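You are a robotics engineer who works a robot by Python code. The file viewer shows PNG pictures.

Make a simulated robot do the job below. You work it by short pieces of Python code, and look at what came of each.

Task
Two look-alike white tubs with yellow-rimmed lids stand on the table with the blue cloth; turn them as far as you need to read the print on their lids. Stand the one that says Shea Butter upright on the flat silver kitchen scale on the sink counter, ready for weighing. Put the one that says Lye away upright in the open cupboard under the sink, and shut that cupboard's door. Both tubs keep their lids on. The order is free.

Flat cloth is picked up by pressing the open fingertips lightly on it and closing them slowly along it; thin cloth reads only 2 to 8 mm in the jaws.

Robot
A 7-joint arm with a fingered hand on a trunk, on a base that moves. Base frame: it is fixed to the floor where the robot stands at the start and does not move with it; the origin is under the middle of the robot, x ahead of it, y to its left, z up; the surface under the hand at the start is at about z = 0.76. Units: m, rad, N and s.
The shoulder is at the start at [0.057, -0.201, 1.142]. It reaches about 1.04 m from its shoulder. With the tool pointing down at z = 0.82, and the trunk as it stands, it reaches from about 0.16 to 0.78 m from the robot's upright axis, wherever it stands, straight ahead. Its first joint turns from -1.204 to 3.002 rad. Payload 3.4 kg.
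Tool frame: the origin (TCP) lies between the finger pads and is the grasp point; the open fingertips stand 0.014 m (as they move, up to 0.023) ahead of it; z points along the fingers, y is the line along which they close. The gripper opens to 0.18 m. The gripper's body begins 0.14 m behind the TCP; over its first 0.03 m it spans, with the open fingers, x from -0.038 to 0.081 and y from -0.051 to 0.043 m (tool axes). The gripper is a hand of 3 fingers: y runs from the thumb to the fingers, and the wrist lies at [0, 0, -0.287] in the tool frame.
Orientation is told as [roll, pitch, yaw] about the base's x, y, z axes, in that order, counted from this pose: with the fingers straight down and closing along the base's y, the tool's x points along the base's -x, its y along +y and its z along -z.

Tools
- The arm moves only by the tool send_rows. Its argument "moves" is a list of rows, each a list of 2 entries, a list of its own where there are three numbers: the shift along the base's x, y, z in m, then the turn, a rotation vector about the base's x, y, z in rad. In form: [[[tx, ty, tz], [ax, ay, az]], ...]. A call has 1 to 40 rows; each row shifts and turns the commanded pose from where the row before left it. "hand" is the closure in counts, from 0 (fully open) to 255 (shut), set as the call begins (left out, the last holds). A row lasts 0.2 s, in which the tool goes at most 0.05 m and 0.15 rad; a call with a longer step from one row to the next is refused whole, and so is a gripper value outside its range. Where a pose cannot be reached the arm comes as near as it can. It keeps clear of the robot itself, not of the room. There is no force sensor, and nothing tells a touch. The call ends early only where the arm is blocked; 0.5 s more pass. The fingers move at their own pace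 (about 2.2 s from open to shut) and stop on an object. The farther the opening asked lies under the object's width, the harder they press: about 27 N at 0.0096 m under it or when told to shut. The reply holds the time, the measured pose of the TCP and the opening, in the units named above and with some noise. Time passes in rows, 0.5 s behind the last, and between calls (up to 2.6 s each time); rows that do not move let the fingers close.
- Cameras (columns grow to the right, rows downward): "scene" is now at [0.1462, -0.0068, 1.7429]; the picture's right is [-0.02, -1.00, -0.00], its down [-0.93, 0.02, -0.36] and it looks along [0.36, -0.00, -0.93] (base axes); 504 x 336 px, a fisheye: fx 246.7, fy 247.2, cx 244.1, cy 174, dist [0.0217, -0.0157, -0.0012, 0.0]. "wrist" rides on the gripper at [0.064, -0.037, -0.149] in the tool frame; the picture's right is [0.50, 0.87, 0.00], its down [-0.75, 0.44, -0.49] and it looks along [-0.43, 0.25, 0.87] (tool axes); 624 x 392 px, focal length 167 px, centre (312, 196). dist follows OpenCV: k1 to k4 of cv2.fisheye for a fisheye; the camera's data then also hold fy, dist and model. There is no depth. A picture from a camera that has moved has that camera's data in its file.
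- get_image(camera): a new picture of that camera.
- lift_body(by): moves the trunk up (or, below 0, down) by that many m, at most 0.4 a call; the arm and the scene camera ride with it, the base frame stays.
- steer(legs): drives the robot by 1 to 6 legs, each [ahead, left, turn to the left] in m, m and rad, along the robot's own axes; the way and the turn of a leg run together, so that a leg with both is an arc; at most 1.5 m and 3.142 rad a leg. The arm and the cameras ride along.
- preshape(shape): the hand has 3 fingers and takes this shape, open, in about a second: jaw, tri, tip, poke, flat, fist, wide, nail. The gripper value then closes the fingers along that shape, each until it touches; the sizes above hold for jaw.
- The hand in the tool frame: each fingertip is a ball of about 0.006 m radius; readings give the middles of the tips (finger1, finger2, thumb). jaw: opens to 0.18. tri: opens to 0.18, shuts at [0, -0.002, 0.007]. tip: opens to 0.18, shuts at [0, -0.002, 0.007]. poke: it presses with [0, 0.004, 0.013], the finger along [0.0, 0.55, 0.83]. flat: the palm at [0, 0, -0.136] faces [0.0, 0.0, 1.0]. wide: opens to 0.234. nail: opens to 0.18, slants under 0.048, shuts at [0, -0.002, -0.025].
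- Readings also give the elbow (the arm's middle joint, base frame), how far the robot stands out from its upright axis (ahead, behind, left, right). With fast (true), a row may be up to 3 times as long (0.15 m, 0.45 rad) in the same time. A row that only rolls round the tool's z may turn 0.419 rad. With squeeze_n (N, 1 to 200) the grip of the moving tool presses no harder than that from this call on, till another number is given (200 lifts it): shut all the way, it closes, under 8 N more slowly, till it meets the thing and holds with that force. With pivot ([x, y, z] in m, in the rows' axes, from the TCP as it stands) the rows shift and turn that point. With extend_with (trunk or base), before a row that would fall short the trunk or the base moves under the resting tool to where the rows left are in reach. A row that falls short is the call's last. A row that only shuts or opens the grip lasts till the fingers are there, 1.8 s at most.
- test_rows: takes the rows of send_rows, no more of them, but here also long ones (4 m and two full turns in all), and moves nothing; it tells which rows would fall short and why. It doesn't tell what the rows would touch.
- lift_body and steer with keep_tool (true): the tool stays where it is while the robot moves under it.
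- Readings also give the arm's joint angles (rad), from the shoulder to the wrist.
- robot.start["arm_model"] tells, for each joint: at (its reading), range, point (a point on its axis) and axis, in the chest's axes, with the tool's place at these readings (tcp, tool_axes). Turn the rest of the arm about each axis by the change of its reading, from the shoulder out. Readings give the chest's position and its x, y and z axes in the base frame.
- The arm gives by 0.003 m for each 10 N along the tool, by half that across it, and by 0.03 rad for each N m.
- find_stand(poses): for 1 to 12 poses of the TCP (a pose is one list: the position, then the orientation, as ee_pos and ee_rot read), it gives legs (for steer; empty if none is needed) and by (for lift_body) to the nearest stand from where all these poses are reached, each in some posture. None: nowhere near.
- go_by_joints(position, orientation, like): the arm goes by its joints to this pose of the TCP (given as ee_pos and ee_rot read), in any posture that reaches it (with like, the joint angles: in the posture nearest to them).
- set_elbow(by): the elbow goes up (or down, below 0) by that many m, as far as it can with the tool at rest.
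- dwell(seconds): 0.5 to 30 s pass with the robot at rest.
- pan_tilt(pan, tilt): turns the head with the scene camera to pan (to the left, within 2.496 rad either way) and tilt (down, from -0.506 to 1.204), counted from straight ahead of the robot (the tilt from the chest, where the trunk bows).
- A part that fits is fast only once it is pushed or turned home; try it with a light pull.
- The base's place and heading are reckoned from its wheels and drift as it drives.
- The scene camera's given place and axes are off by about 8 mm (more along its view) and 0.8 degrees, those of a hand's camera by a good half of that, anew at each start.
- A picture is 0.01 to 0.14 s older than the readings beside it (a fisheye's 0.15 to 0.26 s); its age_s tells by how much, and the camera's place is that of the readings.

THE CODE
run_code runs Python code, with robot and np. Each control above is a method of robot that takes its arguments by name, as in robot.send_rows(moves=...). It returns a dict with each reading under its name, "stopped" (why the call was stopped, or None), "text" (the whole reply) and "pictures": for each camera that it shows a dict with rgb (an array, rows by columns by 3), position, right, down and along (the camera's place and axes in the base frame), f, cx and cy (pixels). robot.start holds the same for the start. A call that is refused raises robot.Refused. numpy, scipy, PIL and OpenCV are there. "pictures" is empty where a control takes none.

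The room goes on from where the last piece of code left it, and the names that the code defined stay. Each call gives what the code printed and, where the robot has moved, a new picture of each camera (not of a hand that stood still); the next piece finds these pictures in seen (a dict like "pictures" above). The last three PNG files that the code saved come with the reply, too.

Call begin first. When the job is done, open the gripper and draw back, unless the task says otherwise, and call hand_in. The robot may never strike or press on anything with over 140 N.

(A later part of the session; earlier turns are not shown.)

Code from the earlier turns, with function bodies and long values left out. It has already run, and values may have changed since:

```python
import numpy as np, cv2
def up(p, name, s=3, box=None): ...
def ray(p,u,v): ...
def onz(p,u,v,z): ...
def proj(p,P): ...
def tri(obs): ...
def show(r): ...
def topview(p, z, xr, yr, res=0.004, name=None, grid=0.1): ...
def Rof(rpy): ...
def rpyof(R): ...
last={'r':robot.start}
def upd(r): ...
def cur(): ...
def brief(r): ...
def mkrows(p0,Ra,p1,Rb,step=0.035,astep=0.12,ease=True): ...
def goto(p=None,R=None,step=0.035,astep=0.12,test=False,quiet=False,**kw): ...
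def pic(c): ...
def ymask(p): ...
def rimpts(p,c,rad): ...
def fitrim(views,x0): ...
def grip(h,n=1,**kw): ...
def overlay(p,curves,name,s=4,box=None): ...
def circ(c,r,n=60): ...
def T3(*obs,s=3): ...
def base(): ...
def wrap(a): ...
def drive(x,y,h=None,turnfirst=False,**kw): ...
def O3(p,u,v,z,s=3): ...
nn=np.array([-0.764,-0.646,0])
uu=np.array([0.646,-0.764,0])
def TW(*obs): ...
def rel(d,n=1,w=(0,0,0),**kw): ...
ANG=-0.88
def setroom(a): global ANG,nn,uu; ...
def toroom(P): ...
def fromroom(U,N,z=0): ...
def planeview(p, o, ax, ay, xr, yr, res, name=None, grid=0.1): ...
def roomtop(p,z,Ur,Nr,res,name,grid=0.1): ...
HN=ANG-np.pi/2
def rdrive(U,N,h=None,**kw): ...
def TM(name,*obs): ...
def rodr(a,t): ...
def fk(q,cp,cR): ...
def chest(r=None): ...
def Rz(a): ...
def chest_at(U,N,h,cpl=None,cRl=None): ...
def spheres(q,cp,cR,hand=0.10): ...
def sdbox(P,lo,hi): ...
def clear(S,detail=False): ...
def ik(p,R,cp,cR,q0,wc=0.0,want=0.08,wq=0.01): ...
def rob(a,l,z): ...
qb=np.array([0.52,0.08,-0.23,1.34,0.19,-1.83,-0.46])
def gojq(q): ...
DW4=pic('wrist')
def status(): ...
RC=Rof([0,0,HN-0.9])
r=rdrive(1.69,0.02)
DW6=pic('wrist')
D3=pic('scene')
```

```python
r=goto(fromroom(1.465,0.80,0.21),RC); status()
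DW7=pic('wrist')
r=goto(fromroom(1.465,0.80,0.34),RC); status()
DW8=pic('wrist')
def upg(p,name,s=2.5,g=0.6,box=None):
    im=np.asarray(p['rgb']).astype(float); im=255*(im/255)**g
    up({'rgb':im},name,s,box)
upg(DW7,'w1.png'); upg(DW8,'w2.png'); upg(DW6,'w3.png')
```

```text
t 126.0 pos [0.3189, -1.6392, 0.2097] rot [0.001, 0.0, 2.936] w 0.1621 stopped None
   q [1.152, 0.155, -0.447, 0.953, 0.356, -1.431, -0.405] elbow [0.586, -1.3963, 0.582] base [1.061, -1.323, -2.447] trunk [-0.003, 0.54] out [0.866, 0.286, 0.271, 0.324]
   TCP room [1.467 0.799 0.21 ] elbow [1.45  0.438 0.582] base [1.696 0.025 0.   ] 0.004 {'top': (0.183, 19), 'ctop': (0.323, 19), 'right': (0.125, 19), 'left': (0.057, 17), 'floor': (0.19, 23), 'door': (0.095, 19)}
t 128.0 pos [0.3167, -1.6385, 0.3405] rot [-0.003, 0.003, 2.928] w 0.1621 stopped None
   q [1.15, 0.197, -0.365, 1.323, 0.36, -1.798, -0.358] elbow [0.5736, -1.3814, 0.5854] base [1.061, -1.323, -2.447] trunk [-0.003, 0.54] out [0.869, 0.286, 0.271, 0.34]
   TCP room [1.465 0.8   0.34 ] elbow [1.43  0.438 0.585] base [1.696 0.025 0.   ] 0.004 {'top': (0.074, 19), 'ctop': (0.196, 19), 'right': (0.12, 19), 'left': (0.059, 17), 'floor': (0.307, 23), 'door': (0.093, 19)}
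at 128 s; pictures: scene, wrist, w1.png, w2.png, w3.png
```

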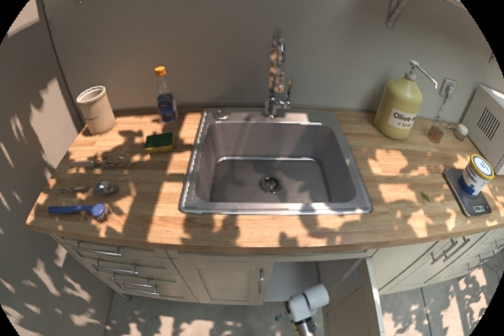

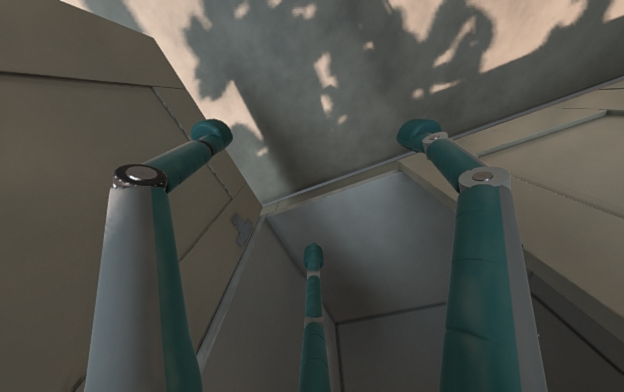

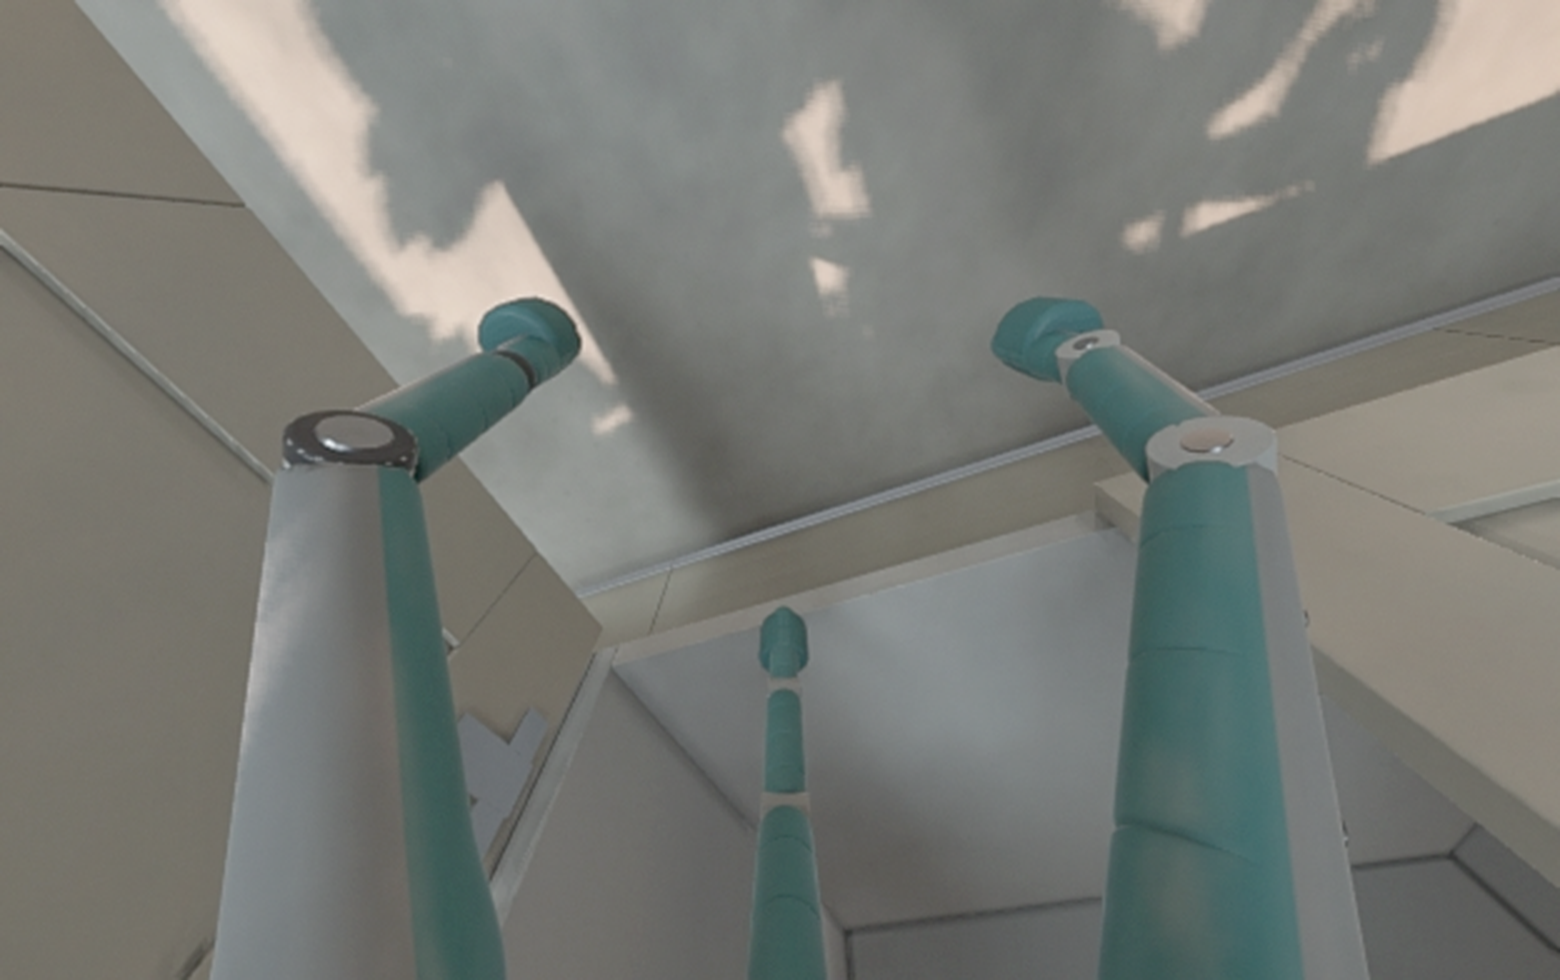

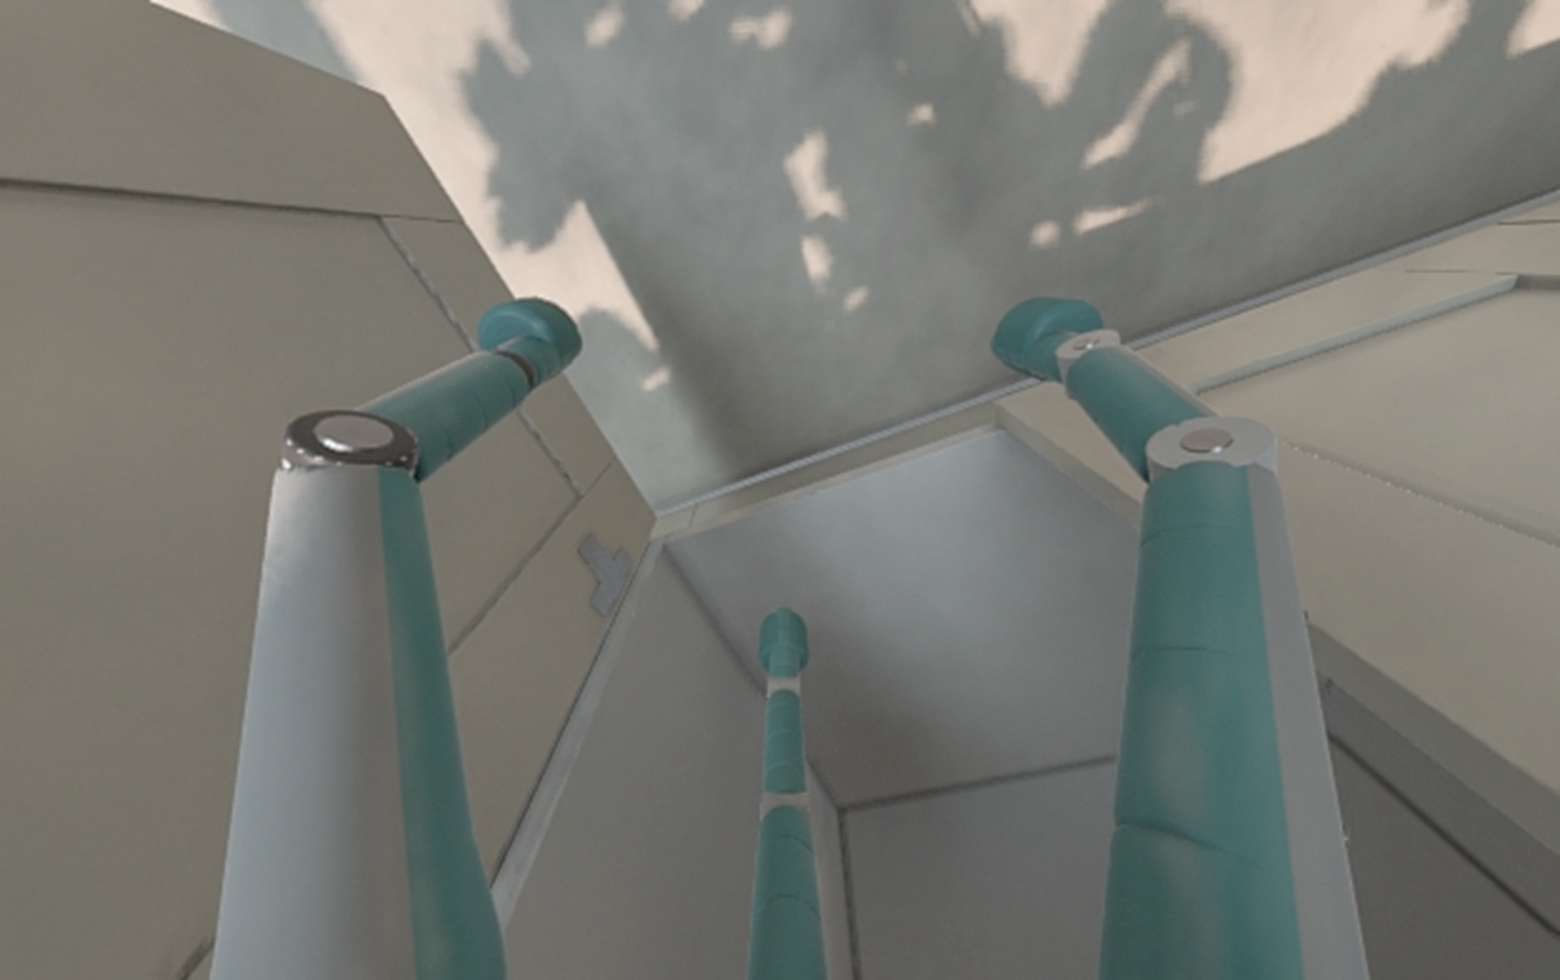

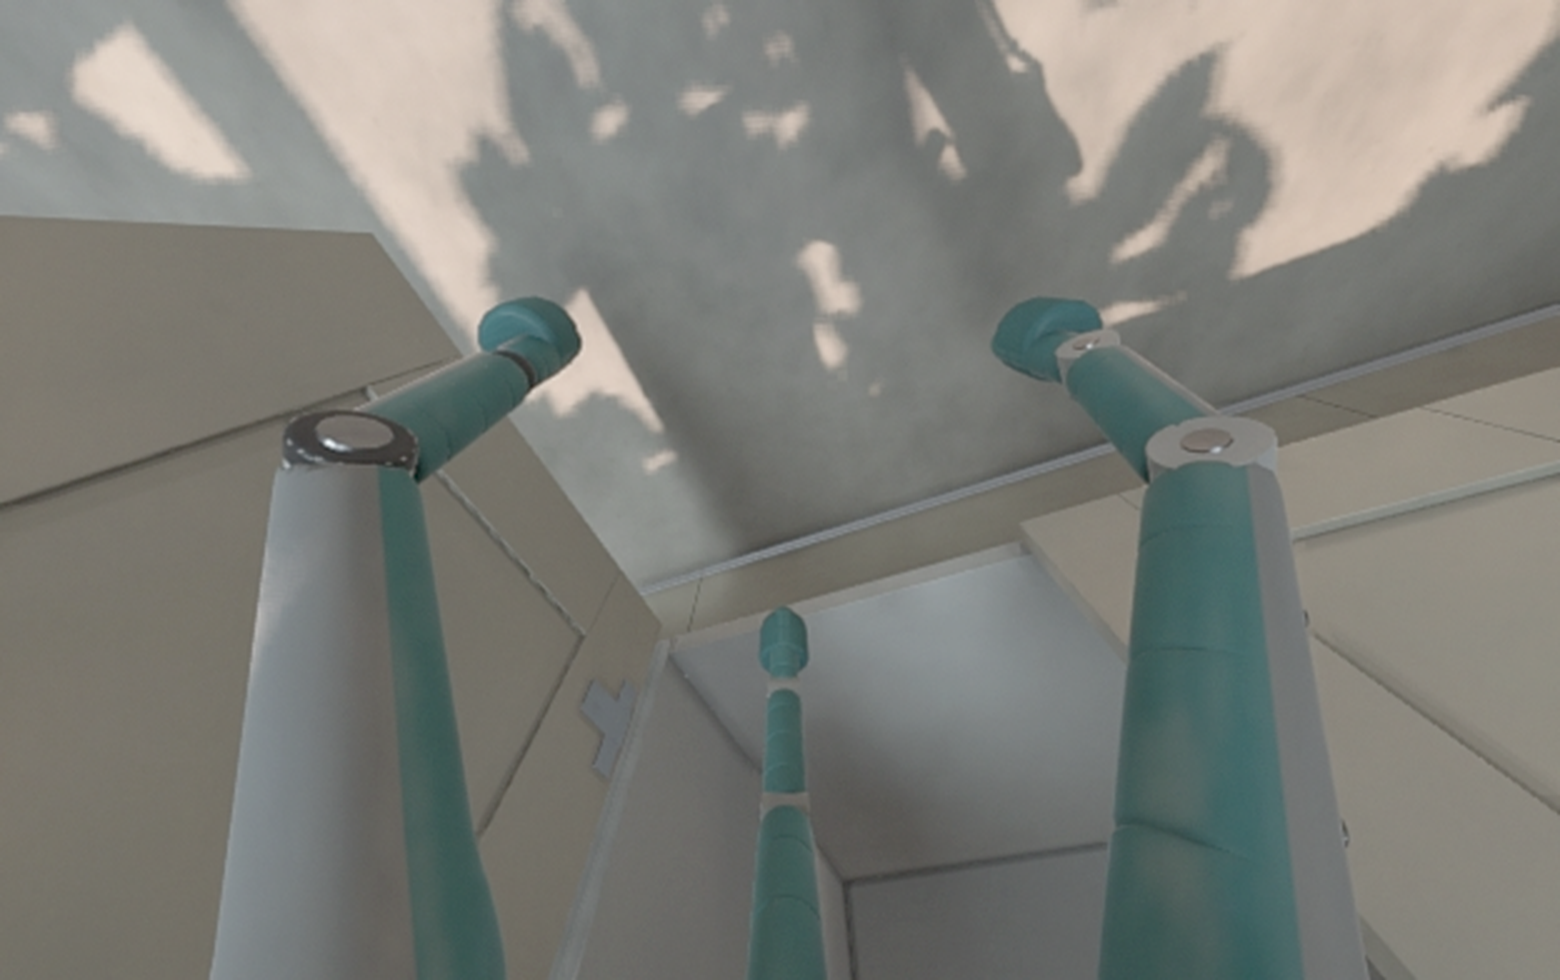

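```python
TM('floor fr',(DW6,671,653),(DW7,611,666),(DW8,664,545))
TM('ldoor bl',(DW6,1020,521),(DW7,1095,484),(DW8,995,402))
TM('floor br',(DW6,847,882),(DW7,847,930),(DW8,842,809))
TM('door ob',(DW6,372,233),(DW8,385,95))
TM('door hb',(DW6,661,626),(DW7,601,627),(DW8,657,517))
TM('sunspot on ground',(DW6,583,288),(DW7,499,181),(DW8,581,200))
# floor front top edge: intersect planes
def edgeline(obs):
    A=[];bb=[]
    for p,(u1,v1),(u2,v2) in obs:
        n=np.cross(ray(p,(u1+.5)/2.5-.5,(v1+.5)/2.5-.5),ray(p,(u2+.5)/2.5-.5,(v2+.5)/2.5-.5)); n/=np.linalg.norm(n)
        A.append(n); bb.append(n@p['position'])
    A=np.array(A); bb=np.array(bb)
    for U in (1.35,1.45,1.55):
        M=np.stack([A@nn,A[:,2]],1); x=np.linalg.lstsq(M,bb-U*(A@uu),rcond=None)[0]; print(U,np.round(x,4))
edgeline([(DW6,(671,653),(1030,555)),(DW7,(611,666),(1112,529)),(DW8,(664,545),(1003,430))])
r=goto(fromroom(1.465,0.70,0.30),RC); status()
r=rdrive(1.69,-0.33); status()
```

```text
floor fr [1.299 0.912 0.171] [[-0.8, 0.4], [0.4, -0.1], [0.5, -0.3]]
ldoor bl [1.615 0.897 0.151] [[-0.1, 0.4], [-0.2, -0.8], [0.2, 0.2]]
floor br [1.298 1.46  0.168] [[-0.4, -0.1], [0.6, 0.1], [-0.1, 0.0]]
door ob [1.299 0.564 0.152] [[-0.6, -0.3], [0.6, 0.3]]
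door hb [1.301 0.888 0.159] [[-0.1, -0.1], [-0.1, 0.3], [0.2, -0.1]]
sunspot on ground [ 1.326  0.616 -0.003] [[-0.4, 0.0], [0.2, -0.3], [0.2, 0.1]]
1.35 [0.9129 0.1698]
1.45 [0.9123 0.1715]
1.55 [0.9117 0.1732]
t 129.5 pos [0.3915, -1.5747, 0.3002] rot [0.002, -0.001, 2.935] w 0.1621 stopped None
   q [0.862, 0.236, -0.33, 1.639, 0.312, -1.819, -0.321] elbow [0.6403, -1.3104, 0.5334] base [1.061, -1.323, -2.447] trunk [-0.003, 0.54] out [0.77, 0.286, 0.271, 0.355]
   TCP room [1.463 0.702 0.3  ] elbow [1.418 0.341 0.533] base [1.696 0.025 0.   ] 0.004 {'top': (0.177, 19), 'ctop': (0.272, 19), 'right': (0.189, 19), 'left': (0.146, 17), 'floor': (0.319, 23), 'door': (0.093, 19)}
t 131.9 pos [0.6609, -1.3418, 0.3] rot [0.0, 0.001, 2.933] w 0.1621 stopped None
   q [0.862, 0.236, -0.33, 1.639, 0.314, -1.82, -0.321] elbow [0.9089, -1.0781, 0.5311] base [1.3304, -1.0912, -2.449] trunk [-0.003, 0.54] out [0.769, 0.285, 0.27, 0.355]
   room [ 1.689 -0.33   0.   ] dh 0.002
   TCP room [1.455 0.346 0.3  ] elbow [ 1.41  -0.014  0.531] base [ 1.689 -0.33   0.   ] 0.002 {'top': (0.509, 19), 'ctop': (0.536, 19), 'right': (0.512, 19), 'left': (0.482, 19), 'floor': (0.597, 23), 'door': (0.206, 19)}
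at 132 s; pictures: scene, wrist
```

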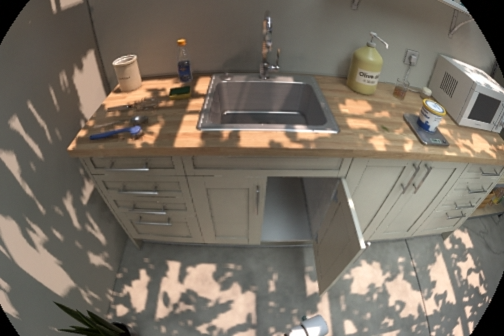

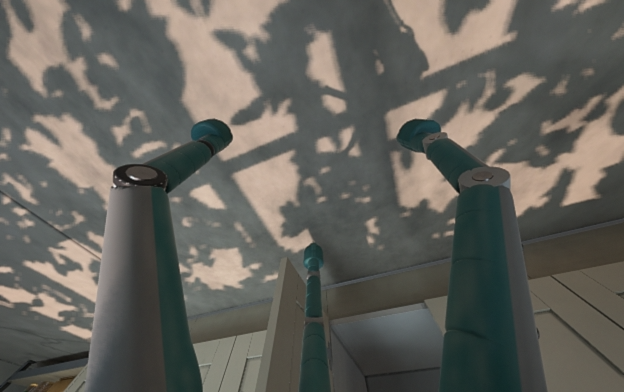

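```python
r=upd(robot.lift_body(by=0.27)); brief(r)
r=upd(robot.lift_body(by=0.26)); brief(r)
p,R=cur()
r=goto([p[0],p[1],0.98],test=True)
r=goto([p[0],p[1],0.98]); status()
HT=wrap(ANG+np.pi)
r=rdrive(1.68,-0.27,HT); status()
r=upd(robot.pan_tilt(pan=0.0,tilt=0.9))
E1=pic('scene'); up(E1,'s1.png',3); EW1=pic('wrist'); up(EW1,'w1.png',2.5)
```

```text
t 135.9 pos [0.6592, -1.3434, 0.5691] rot [0.003, 0.005, 2.933] w 0.1621 stopped None
   q [0.766, 0.178, -0.45, 1.025, 0.407, -1.588, -0.391] elbow [0.9304, -1.0937, 0.8823] base [1.3304, -1.0914, -2.449] trunk [-0.273, 0.27] out [0.769, 0.286, 0.27, 0.334]
t 139.6 pos [0.66, -1.3435, 0.8295] rot [0.003, 0.005, 2.932] w 0.1621 stopped None
   q [0.782, 0.108, -0.412, 0.785, 0.363, -1.503, -0.461] elbow [0.9425, -1.1141, 1.1744] base [1.3303, -1.0915, -2.449] trunk [-0.533, 0.01] out [0.77, 0.286, 0.27, 0.306]
every row is in reach
fingertips at the last pose, as now bent (base frame): [[0.727, -1.401, 0.974], [0.578, -1.37, 0.974], [0.68, -1.256, 0.973]]
t 142.0 pos [0.6602, -1.3432, 0.9799] rot [0.003, 0.003, 2.932] w 0.1621 stopped None
   q [0.812, 0.14, -0.326, 1.159, 0.351, -1.901, -0.415] elbow [0.9314, -1.1085, 1.1834] base [1.3303, -1.0915, -2.449] trunk [-0.533, 0.01] out [0.771, 0.286, 0.27, 0.318]
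   TCP room [1.456 0.347 0.98 ] elbow [ 1.448 -0.012  1.183] base [ 1.689 -0.33   0.   ] 0.002 {'top': (0.559, 23), 'ctop': (0.516, 23), 'right': (0.579, 23), 'left': (0.543, 23), 'floor': (1.08, 23), 'door': (0.438, 23)}
t 147.7 pos [1.0123, -0.4582, 0.98] rot [0.001, 0.002, 1.38] w 0.1621 stopped None
   q [0.812, 0.138, -0.33, 1.161, 0.347, -1.904, -0.414] elbow [1.2498, -0.7235, 1.1842] base [1.2781, -1.1225, 2.279] trunk [-0.53, 0.013] out [0.77, 0.287, 0.265, 0.317]
   room [ 1.679 -0.27   0.   ] dh -1.553
   TCP room [ 0.998 -0.488  0.98 ] elbow [ 1.354 -0.502  1.184] base [ 1.679 -0.27   0.   ] -1.553 {'top': (1.322, 17), 'ctop': (1.282, 17), 'right': (1.322, 17), 'left': (1.321, 7), 'floor': (1.655, 7), 'door': (1.068, 7)}
at 149 s; pictures: scene, wrist, s1.png, w1.png
```

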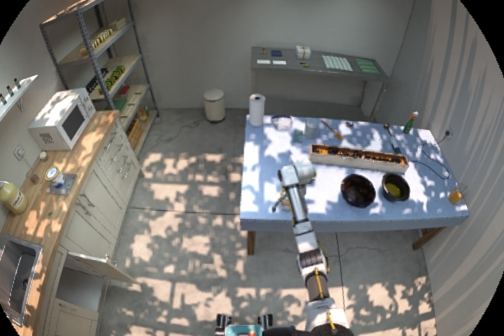

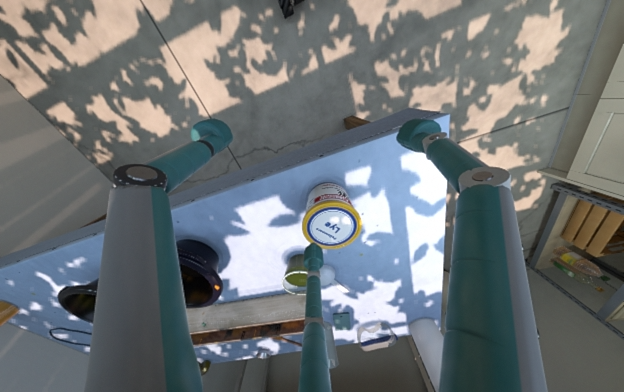

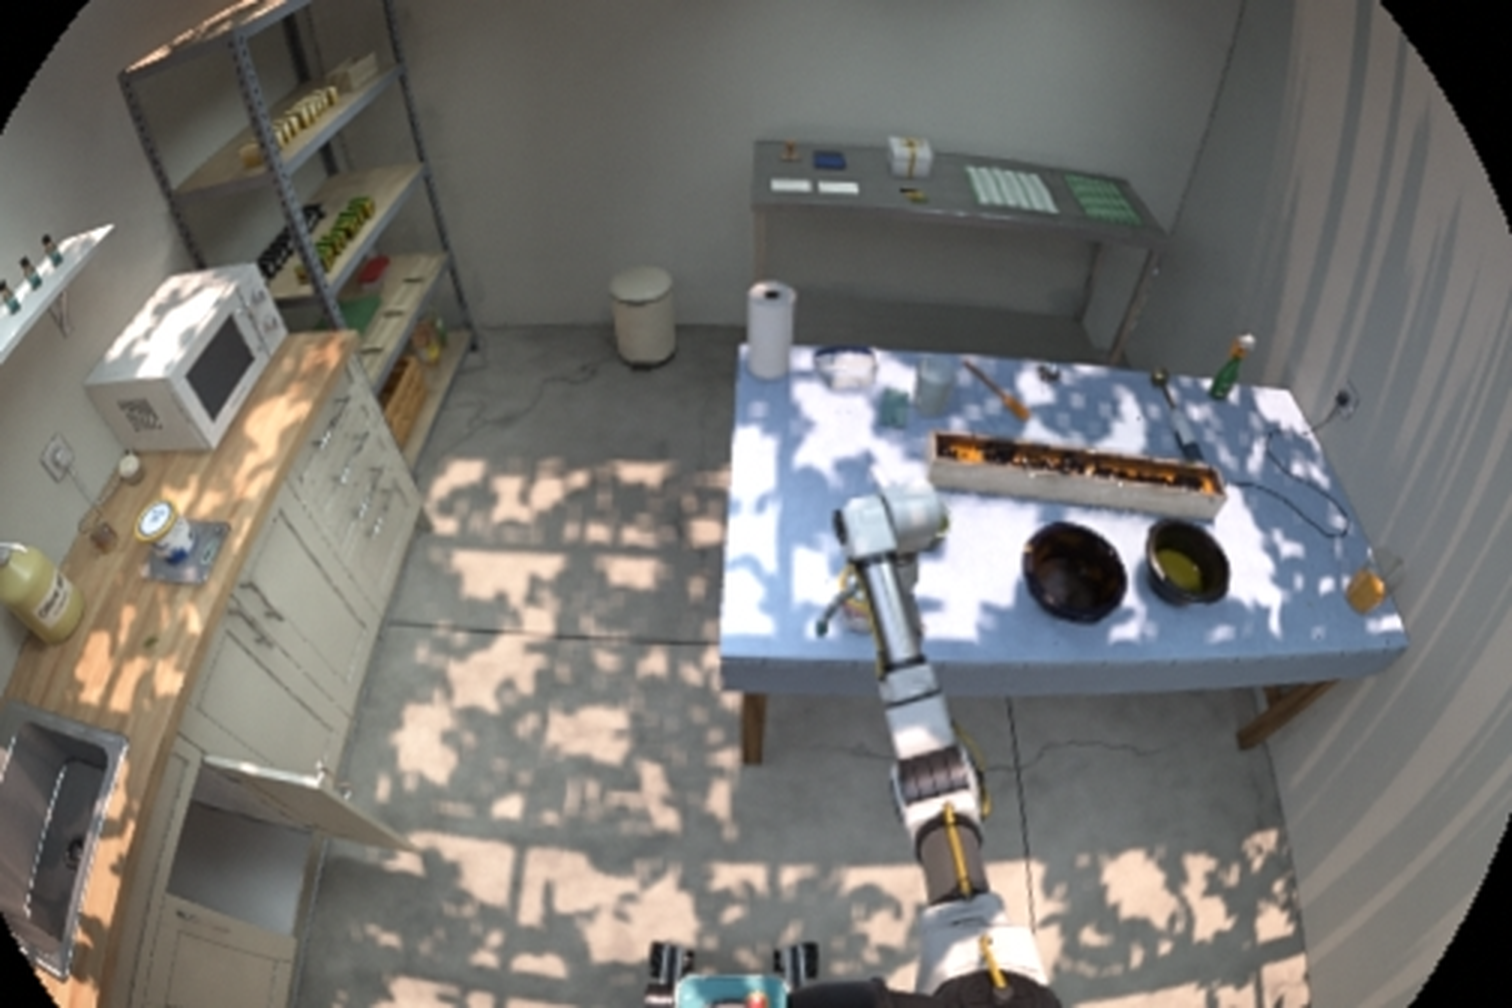

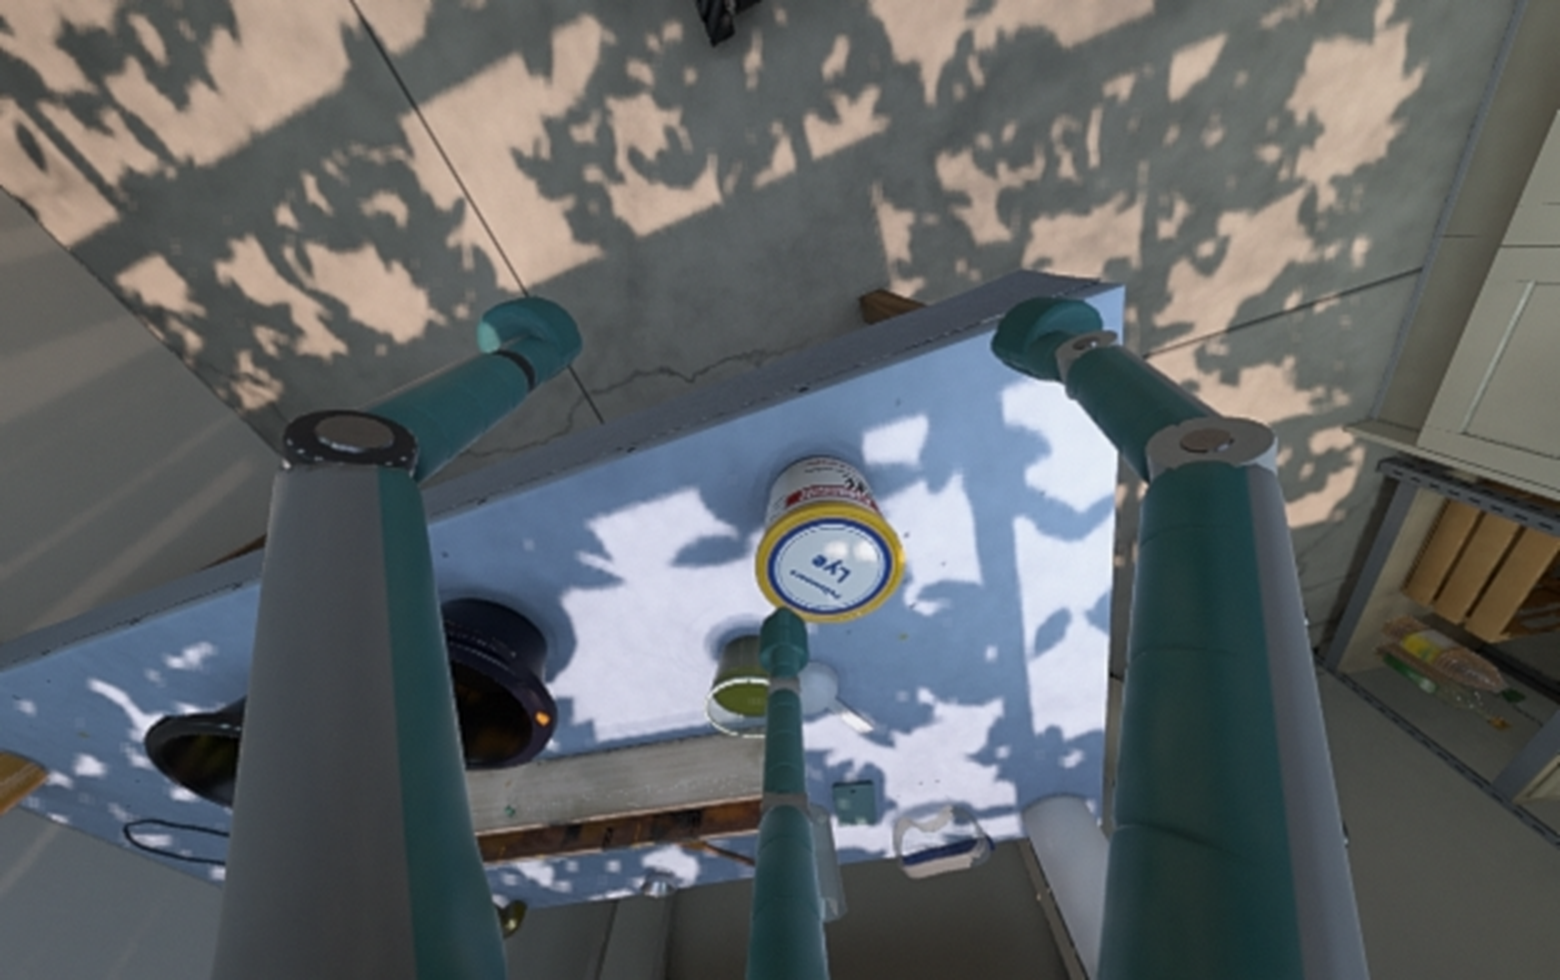

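```python
c=O3(EW1,830,562,0.876,2.5); print(toroom(c),c)
b=base(); p,R=cur()
d=c-p
r=drive(b[0]+d[0]*1.15,b[1]+d[1]*1.15); status()
EW2=pic('wrist')
p,R=cur()
r=goto(p+0.08*uu); EW3=pic('wrist')
up(EW2,'w1.png',2.5); up(EW3,'w2.png',2.5)
```

```text
[ 0.86144379 -0.49950354  0.876     ] [ 0.93385669 -0.34568896  0.876     ]
t 151.0 pos [0.9193, -0.3301, 0.9798] rot [0.001, 0.002, 1.383] w 0.1621 stopped None
   q [0.812, 0.138, -0.33, 1.159, 0.347, -1.902, -0.414] elbow [1.1615, -0.5942, 1.1822] base [1.1872, -0.9968, 2.286] trunk [-0.53, 0.013] out [0.771, 0.288, 0.268, 0.318]
   TCP room [ 0.84  -0.498  0.98 ] elbow [ 1.198 -0.517  1.182] base [ 1.525 -0.28   0.   ] -1.546 {'top': (1.333, 17), 'ctop': (1.294, 17), 'right': (1.333, 17), 'left': (1.369, 7), 'floor': (1.665, 7), 'door': (1.078, 7)}
t 153.1 pos [0.971, -0.3921, 0.9793] rot [0.003, 0.002, 1.383] w 0.1621 stopped None
   q [0.627, 0.321, -0.447, 1.59, 0.565, -2.016, -0.188] elbow [1.2498, -0.5932, 1.1415] base [1.1872, -0.9967, 2.286] trunk [-0.53, 0.013] out [0.691, 0.288, 0.268, 0.391]
at 153 s; pictures: scene, wrist, w1.png, w2.png
```

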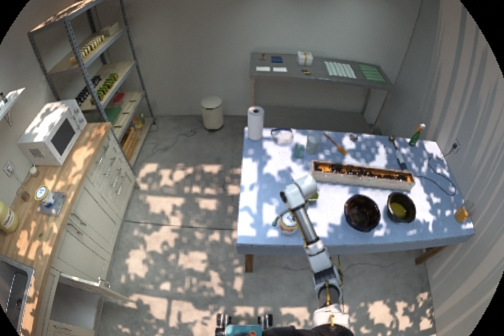

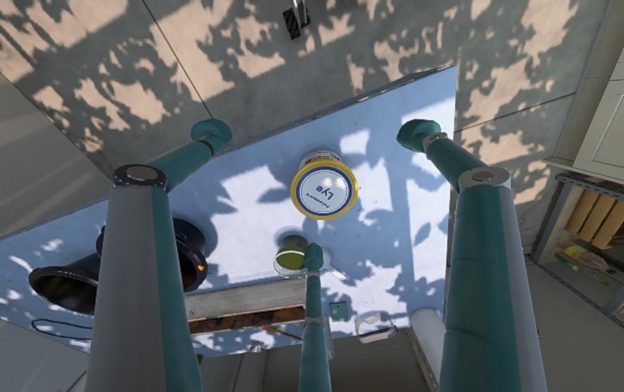

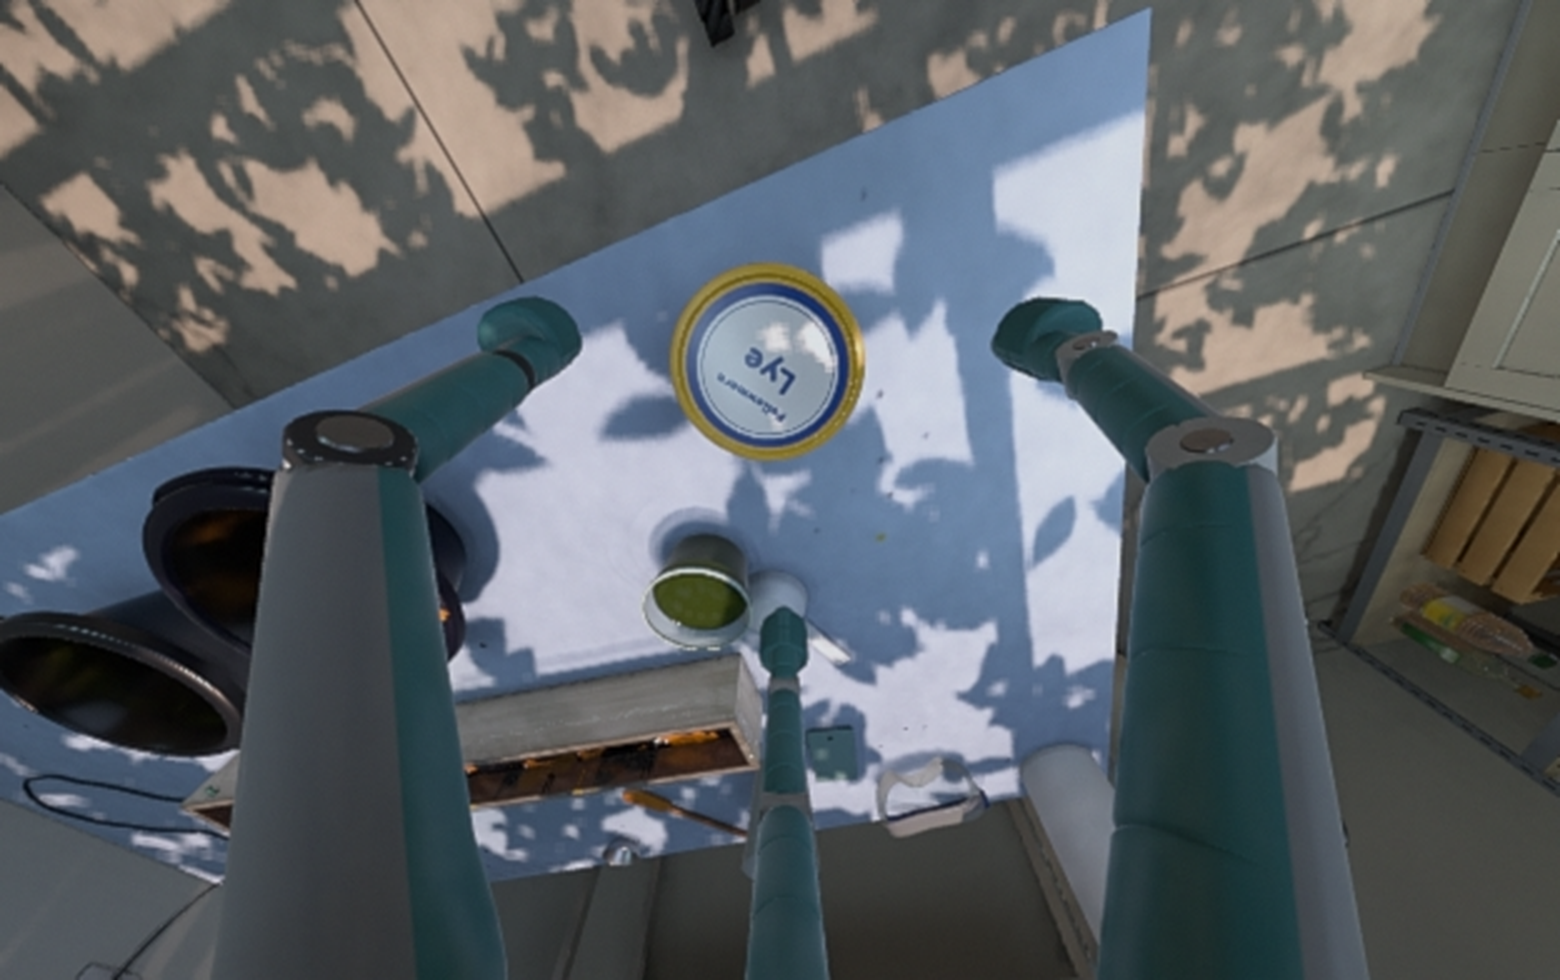

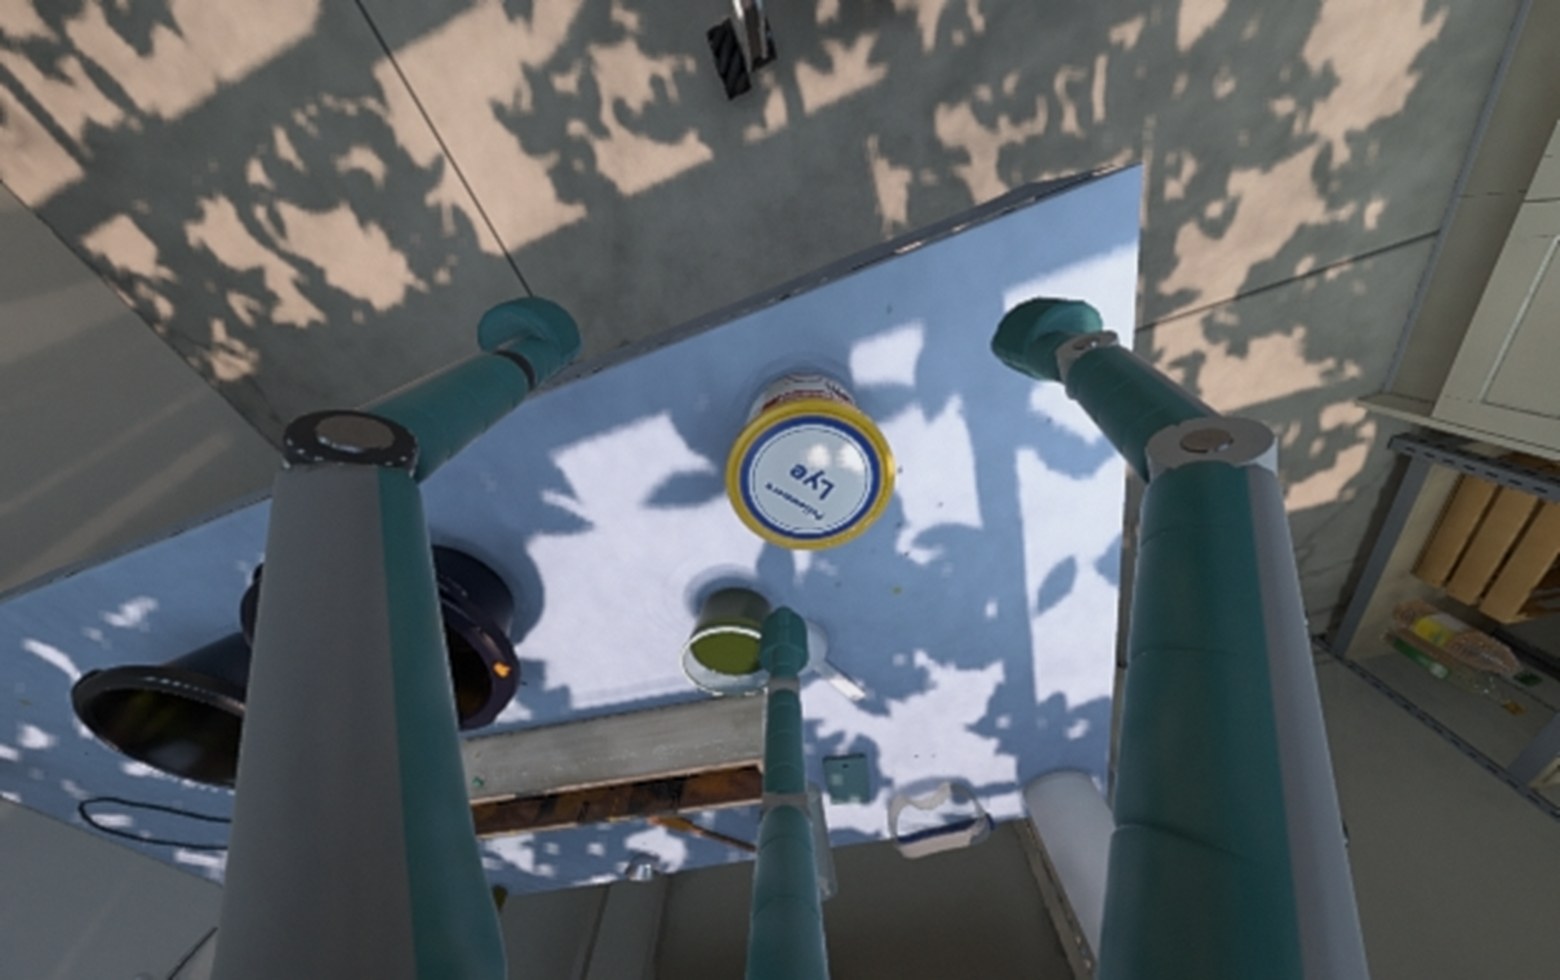

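```python
vl=[(EW2,rimpts(EW2,(307,144),46)),(EW3,rimpts(EW3,(324,189),39))]
x,s=fitrim(vl,[0.93,-0.34,0.876,0.053]); print(x,s,toroom(x[:3]))
b=base(); RL=Rof([0,0,b[2]-0.9])
PL=np.array([x[0],x[1],0])+RL@np.array([-0.004,0.003,0])
r=goto([PL[0],PL[1],0.97],RL)
r=goto([PL[0],PL[1],0.895],RL,step=0.02)
EW4=pic('wrist'); up(EW4,'w1.png',2.5)
x2,s=fitrim(vl+[(EW4,rimpts(EW4,(311,170),62))],[0.93,-0.34,0.876,0.053]); print(x2,s)
```

```text
[ 0.93179901 -0.34207331  0.87944862  0.05254975] 0.0021724671931804334 [ 0.857346   -0.50022132  0.87944862]
t 155.1 pos [0.9292, -0.3394, 0.9747] rot [0.003, 0.002, 1.383] w 0.1621 stopped None
   q [0.799, 0.274, -0.515, 1.264, 0.571, -1.876, -0.271] elbow [1.2028, -0.5726, 1.1819] base [1.1872, -0.9967, 2.286] trunk [-0.53, 0.013] out [0.758, 0.288, 0.268, 0.374]
t 156.7 pos [0.9286, -0.3371, 0.8919] rot [-0.005, -0.003, 1.39] w 0.1621 stopped None
   q [0.761, 0.25, -0.567, 1.096, 0.545, -1.686, -0.316] elbow [1.2, -0.5857, 1.1719] base [1.1872, -0.9967, 2.286] trunk [-0.53, 0.013] out [0.759, 0.288, 0.268, 0.364]
[ 0.93265819 -0.3424686   0.88329147  0.05163227] 0.002317499586661008
at 157 s; pictures: scene, wrist, w1.png
```

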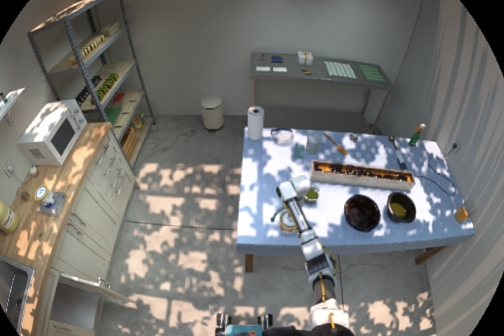

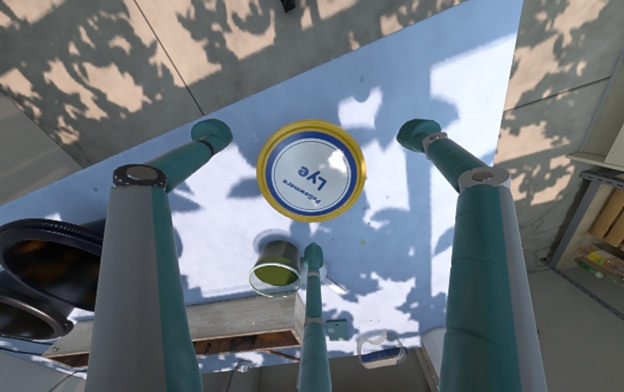

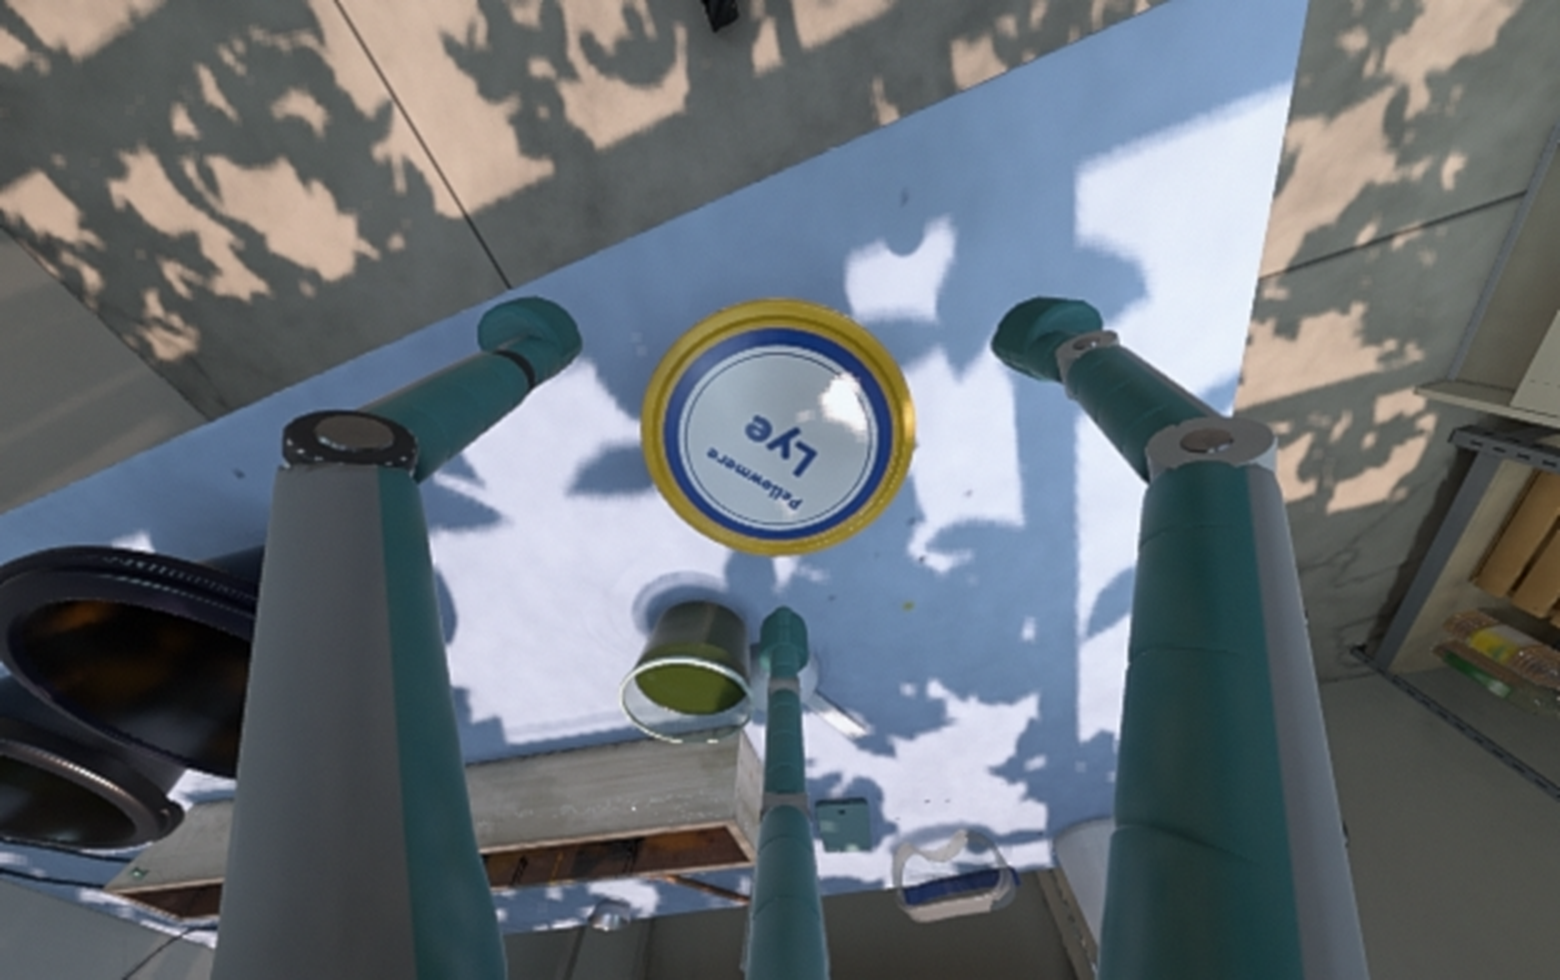

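```python
bk=TM('beaker',(EW4,686,698),(EW2,697,607)); print(np.linalg.norm(bk[:2]-PL[:2]))
if np.linalg.norm(bk[:2]-PL[:2])>0.17:
    r=goto([PL[0]+0.001,PL[1]-0.001,0.836],RL,step=0.02)
    r=grip(255,8,squeeze_n=27); brief(r)
    GZ=r['ee_pos'][2]; EW5=pic('wrist')
    r=rel([0,0,0.035],3); brief(r); print(r['fingertips'])
    EW6=pic('wrist'); up(EW5,'w1.png',2.5); up(EW6,'w2.png',2.5)
```

```text
beaker [ 0.673 -0.643  0.844] [[0.4, 0.0], [-0.3, -0.0]]
0.2287778570173942
t 158.0 pos [0.9332, -0.3391, 0.8358] rot [-0.002, -0.002, 1.381] w 0.1621 stopped None
   q [0.742, 0.227, -0.595, 0.963, 0.534, -1.543, -0.342] elbow [1.194, -0.5936, 1.1603] base [1.1872, -0.9967, 2.286] trunk [-0.53, 0.013] out [0.756, 0.288, 0.268, 0.354]
grip 0.0928 [[0.0456, 0.0263, 0.0069], [-0.0501, 0.0302, 0.0071], [-0.0001, -0.0509, 0.0058]] None
t 161.6 pos [0.933, -0.3392, 0.8354] rot [0.002, -0.004, 1.382] w 0.0928 stopped None
   q [0.74, 0.227, -0.593, 0.967, 0.534, -1.541, -0.342] elbow [1.1968, -0.5941, 1.1614] base [1.1872, -0.9967, 2.286] trunk [-0.53, 0.013] out [0.745, 0.288, 0.268, 0.355]
t 162.7 pos [0.9319, -0.3354, 0.8705] rot [0.0, 0.0, 1.382] w 0.0927 stopped None
   q [0.749, 0.244, -0.569, 1.054, 0.538, -1.634, -0.325] elbow [1.1989, -0.5897, 1.1661] base [1.1872, -0.9967, 2.286] trunk [-0.53, 0.013] out [0.747, 0.288, 0.268, 0.362]
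[[0.0455, 0.0267, 0.0072], [-0.0501, 0.0302, 0.0071], [-0.0001, -0.0509, 0.0058]]
at 163 s; pictures: scene, wrist, w1.png, w2.png
```

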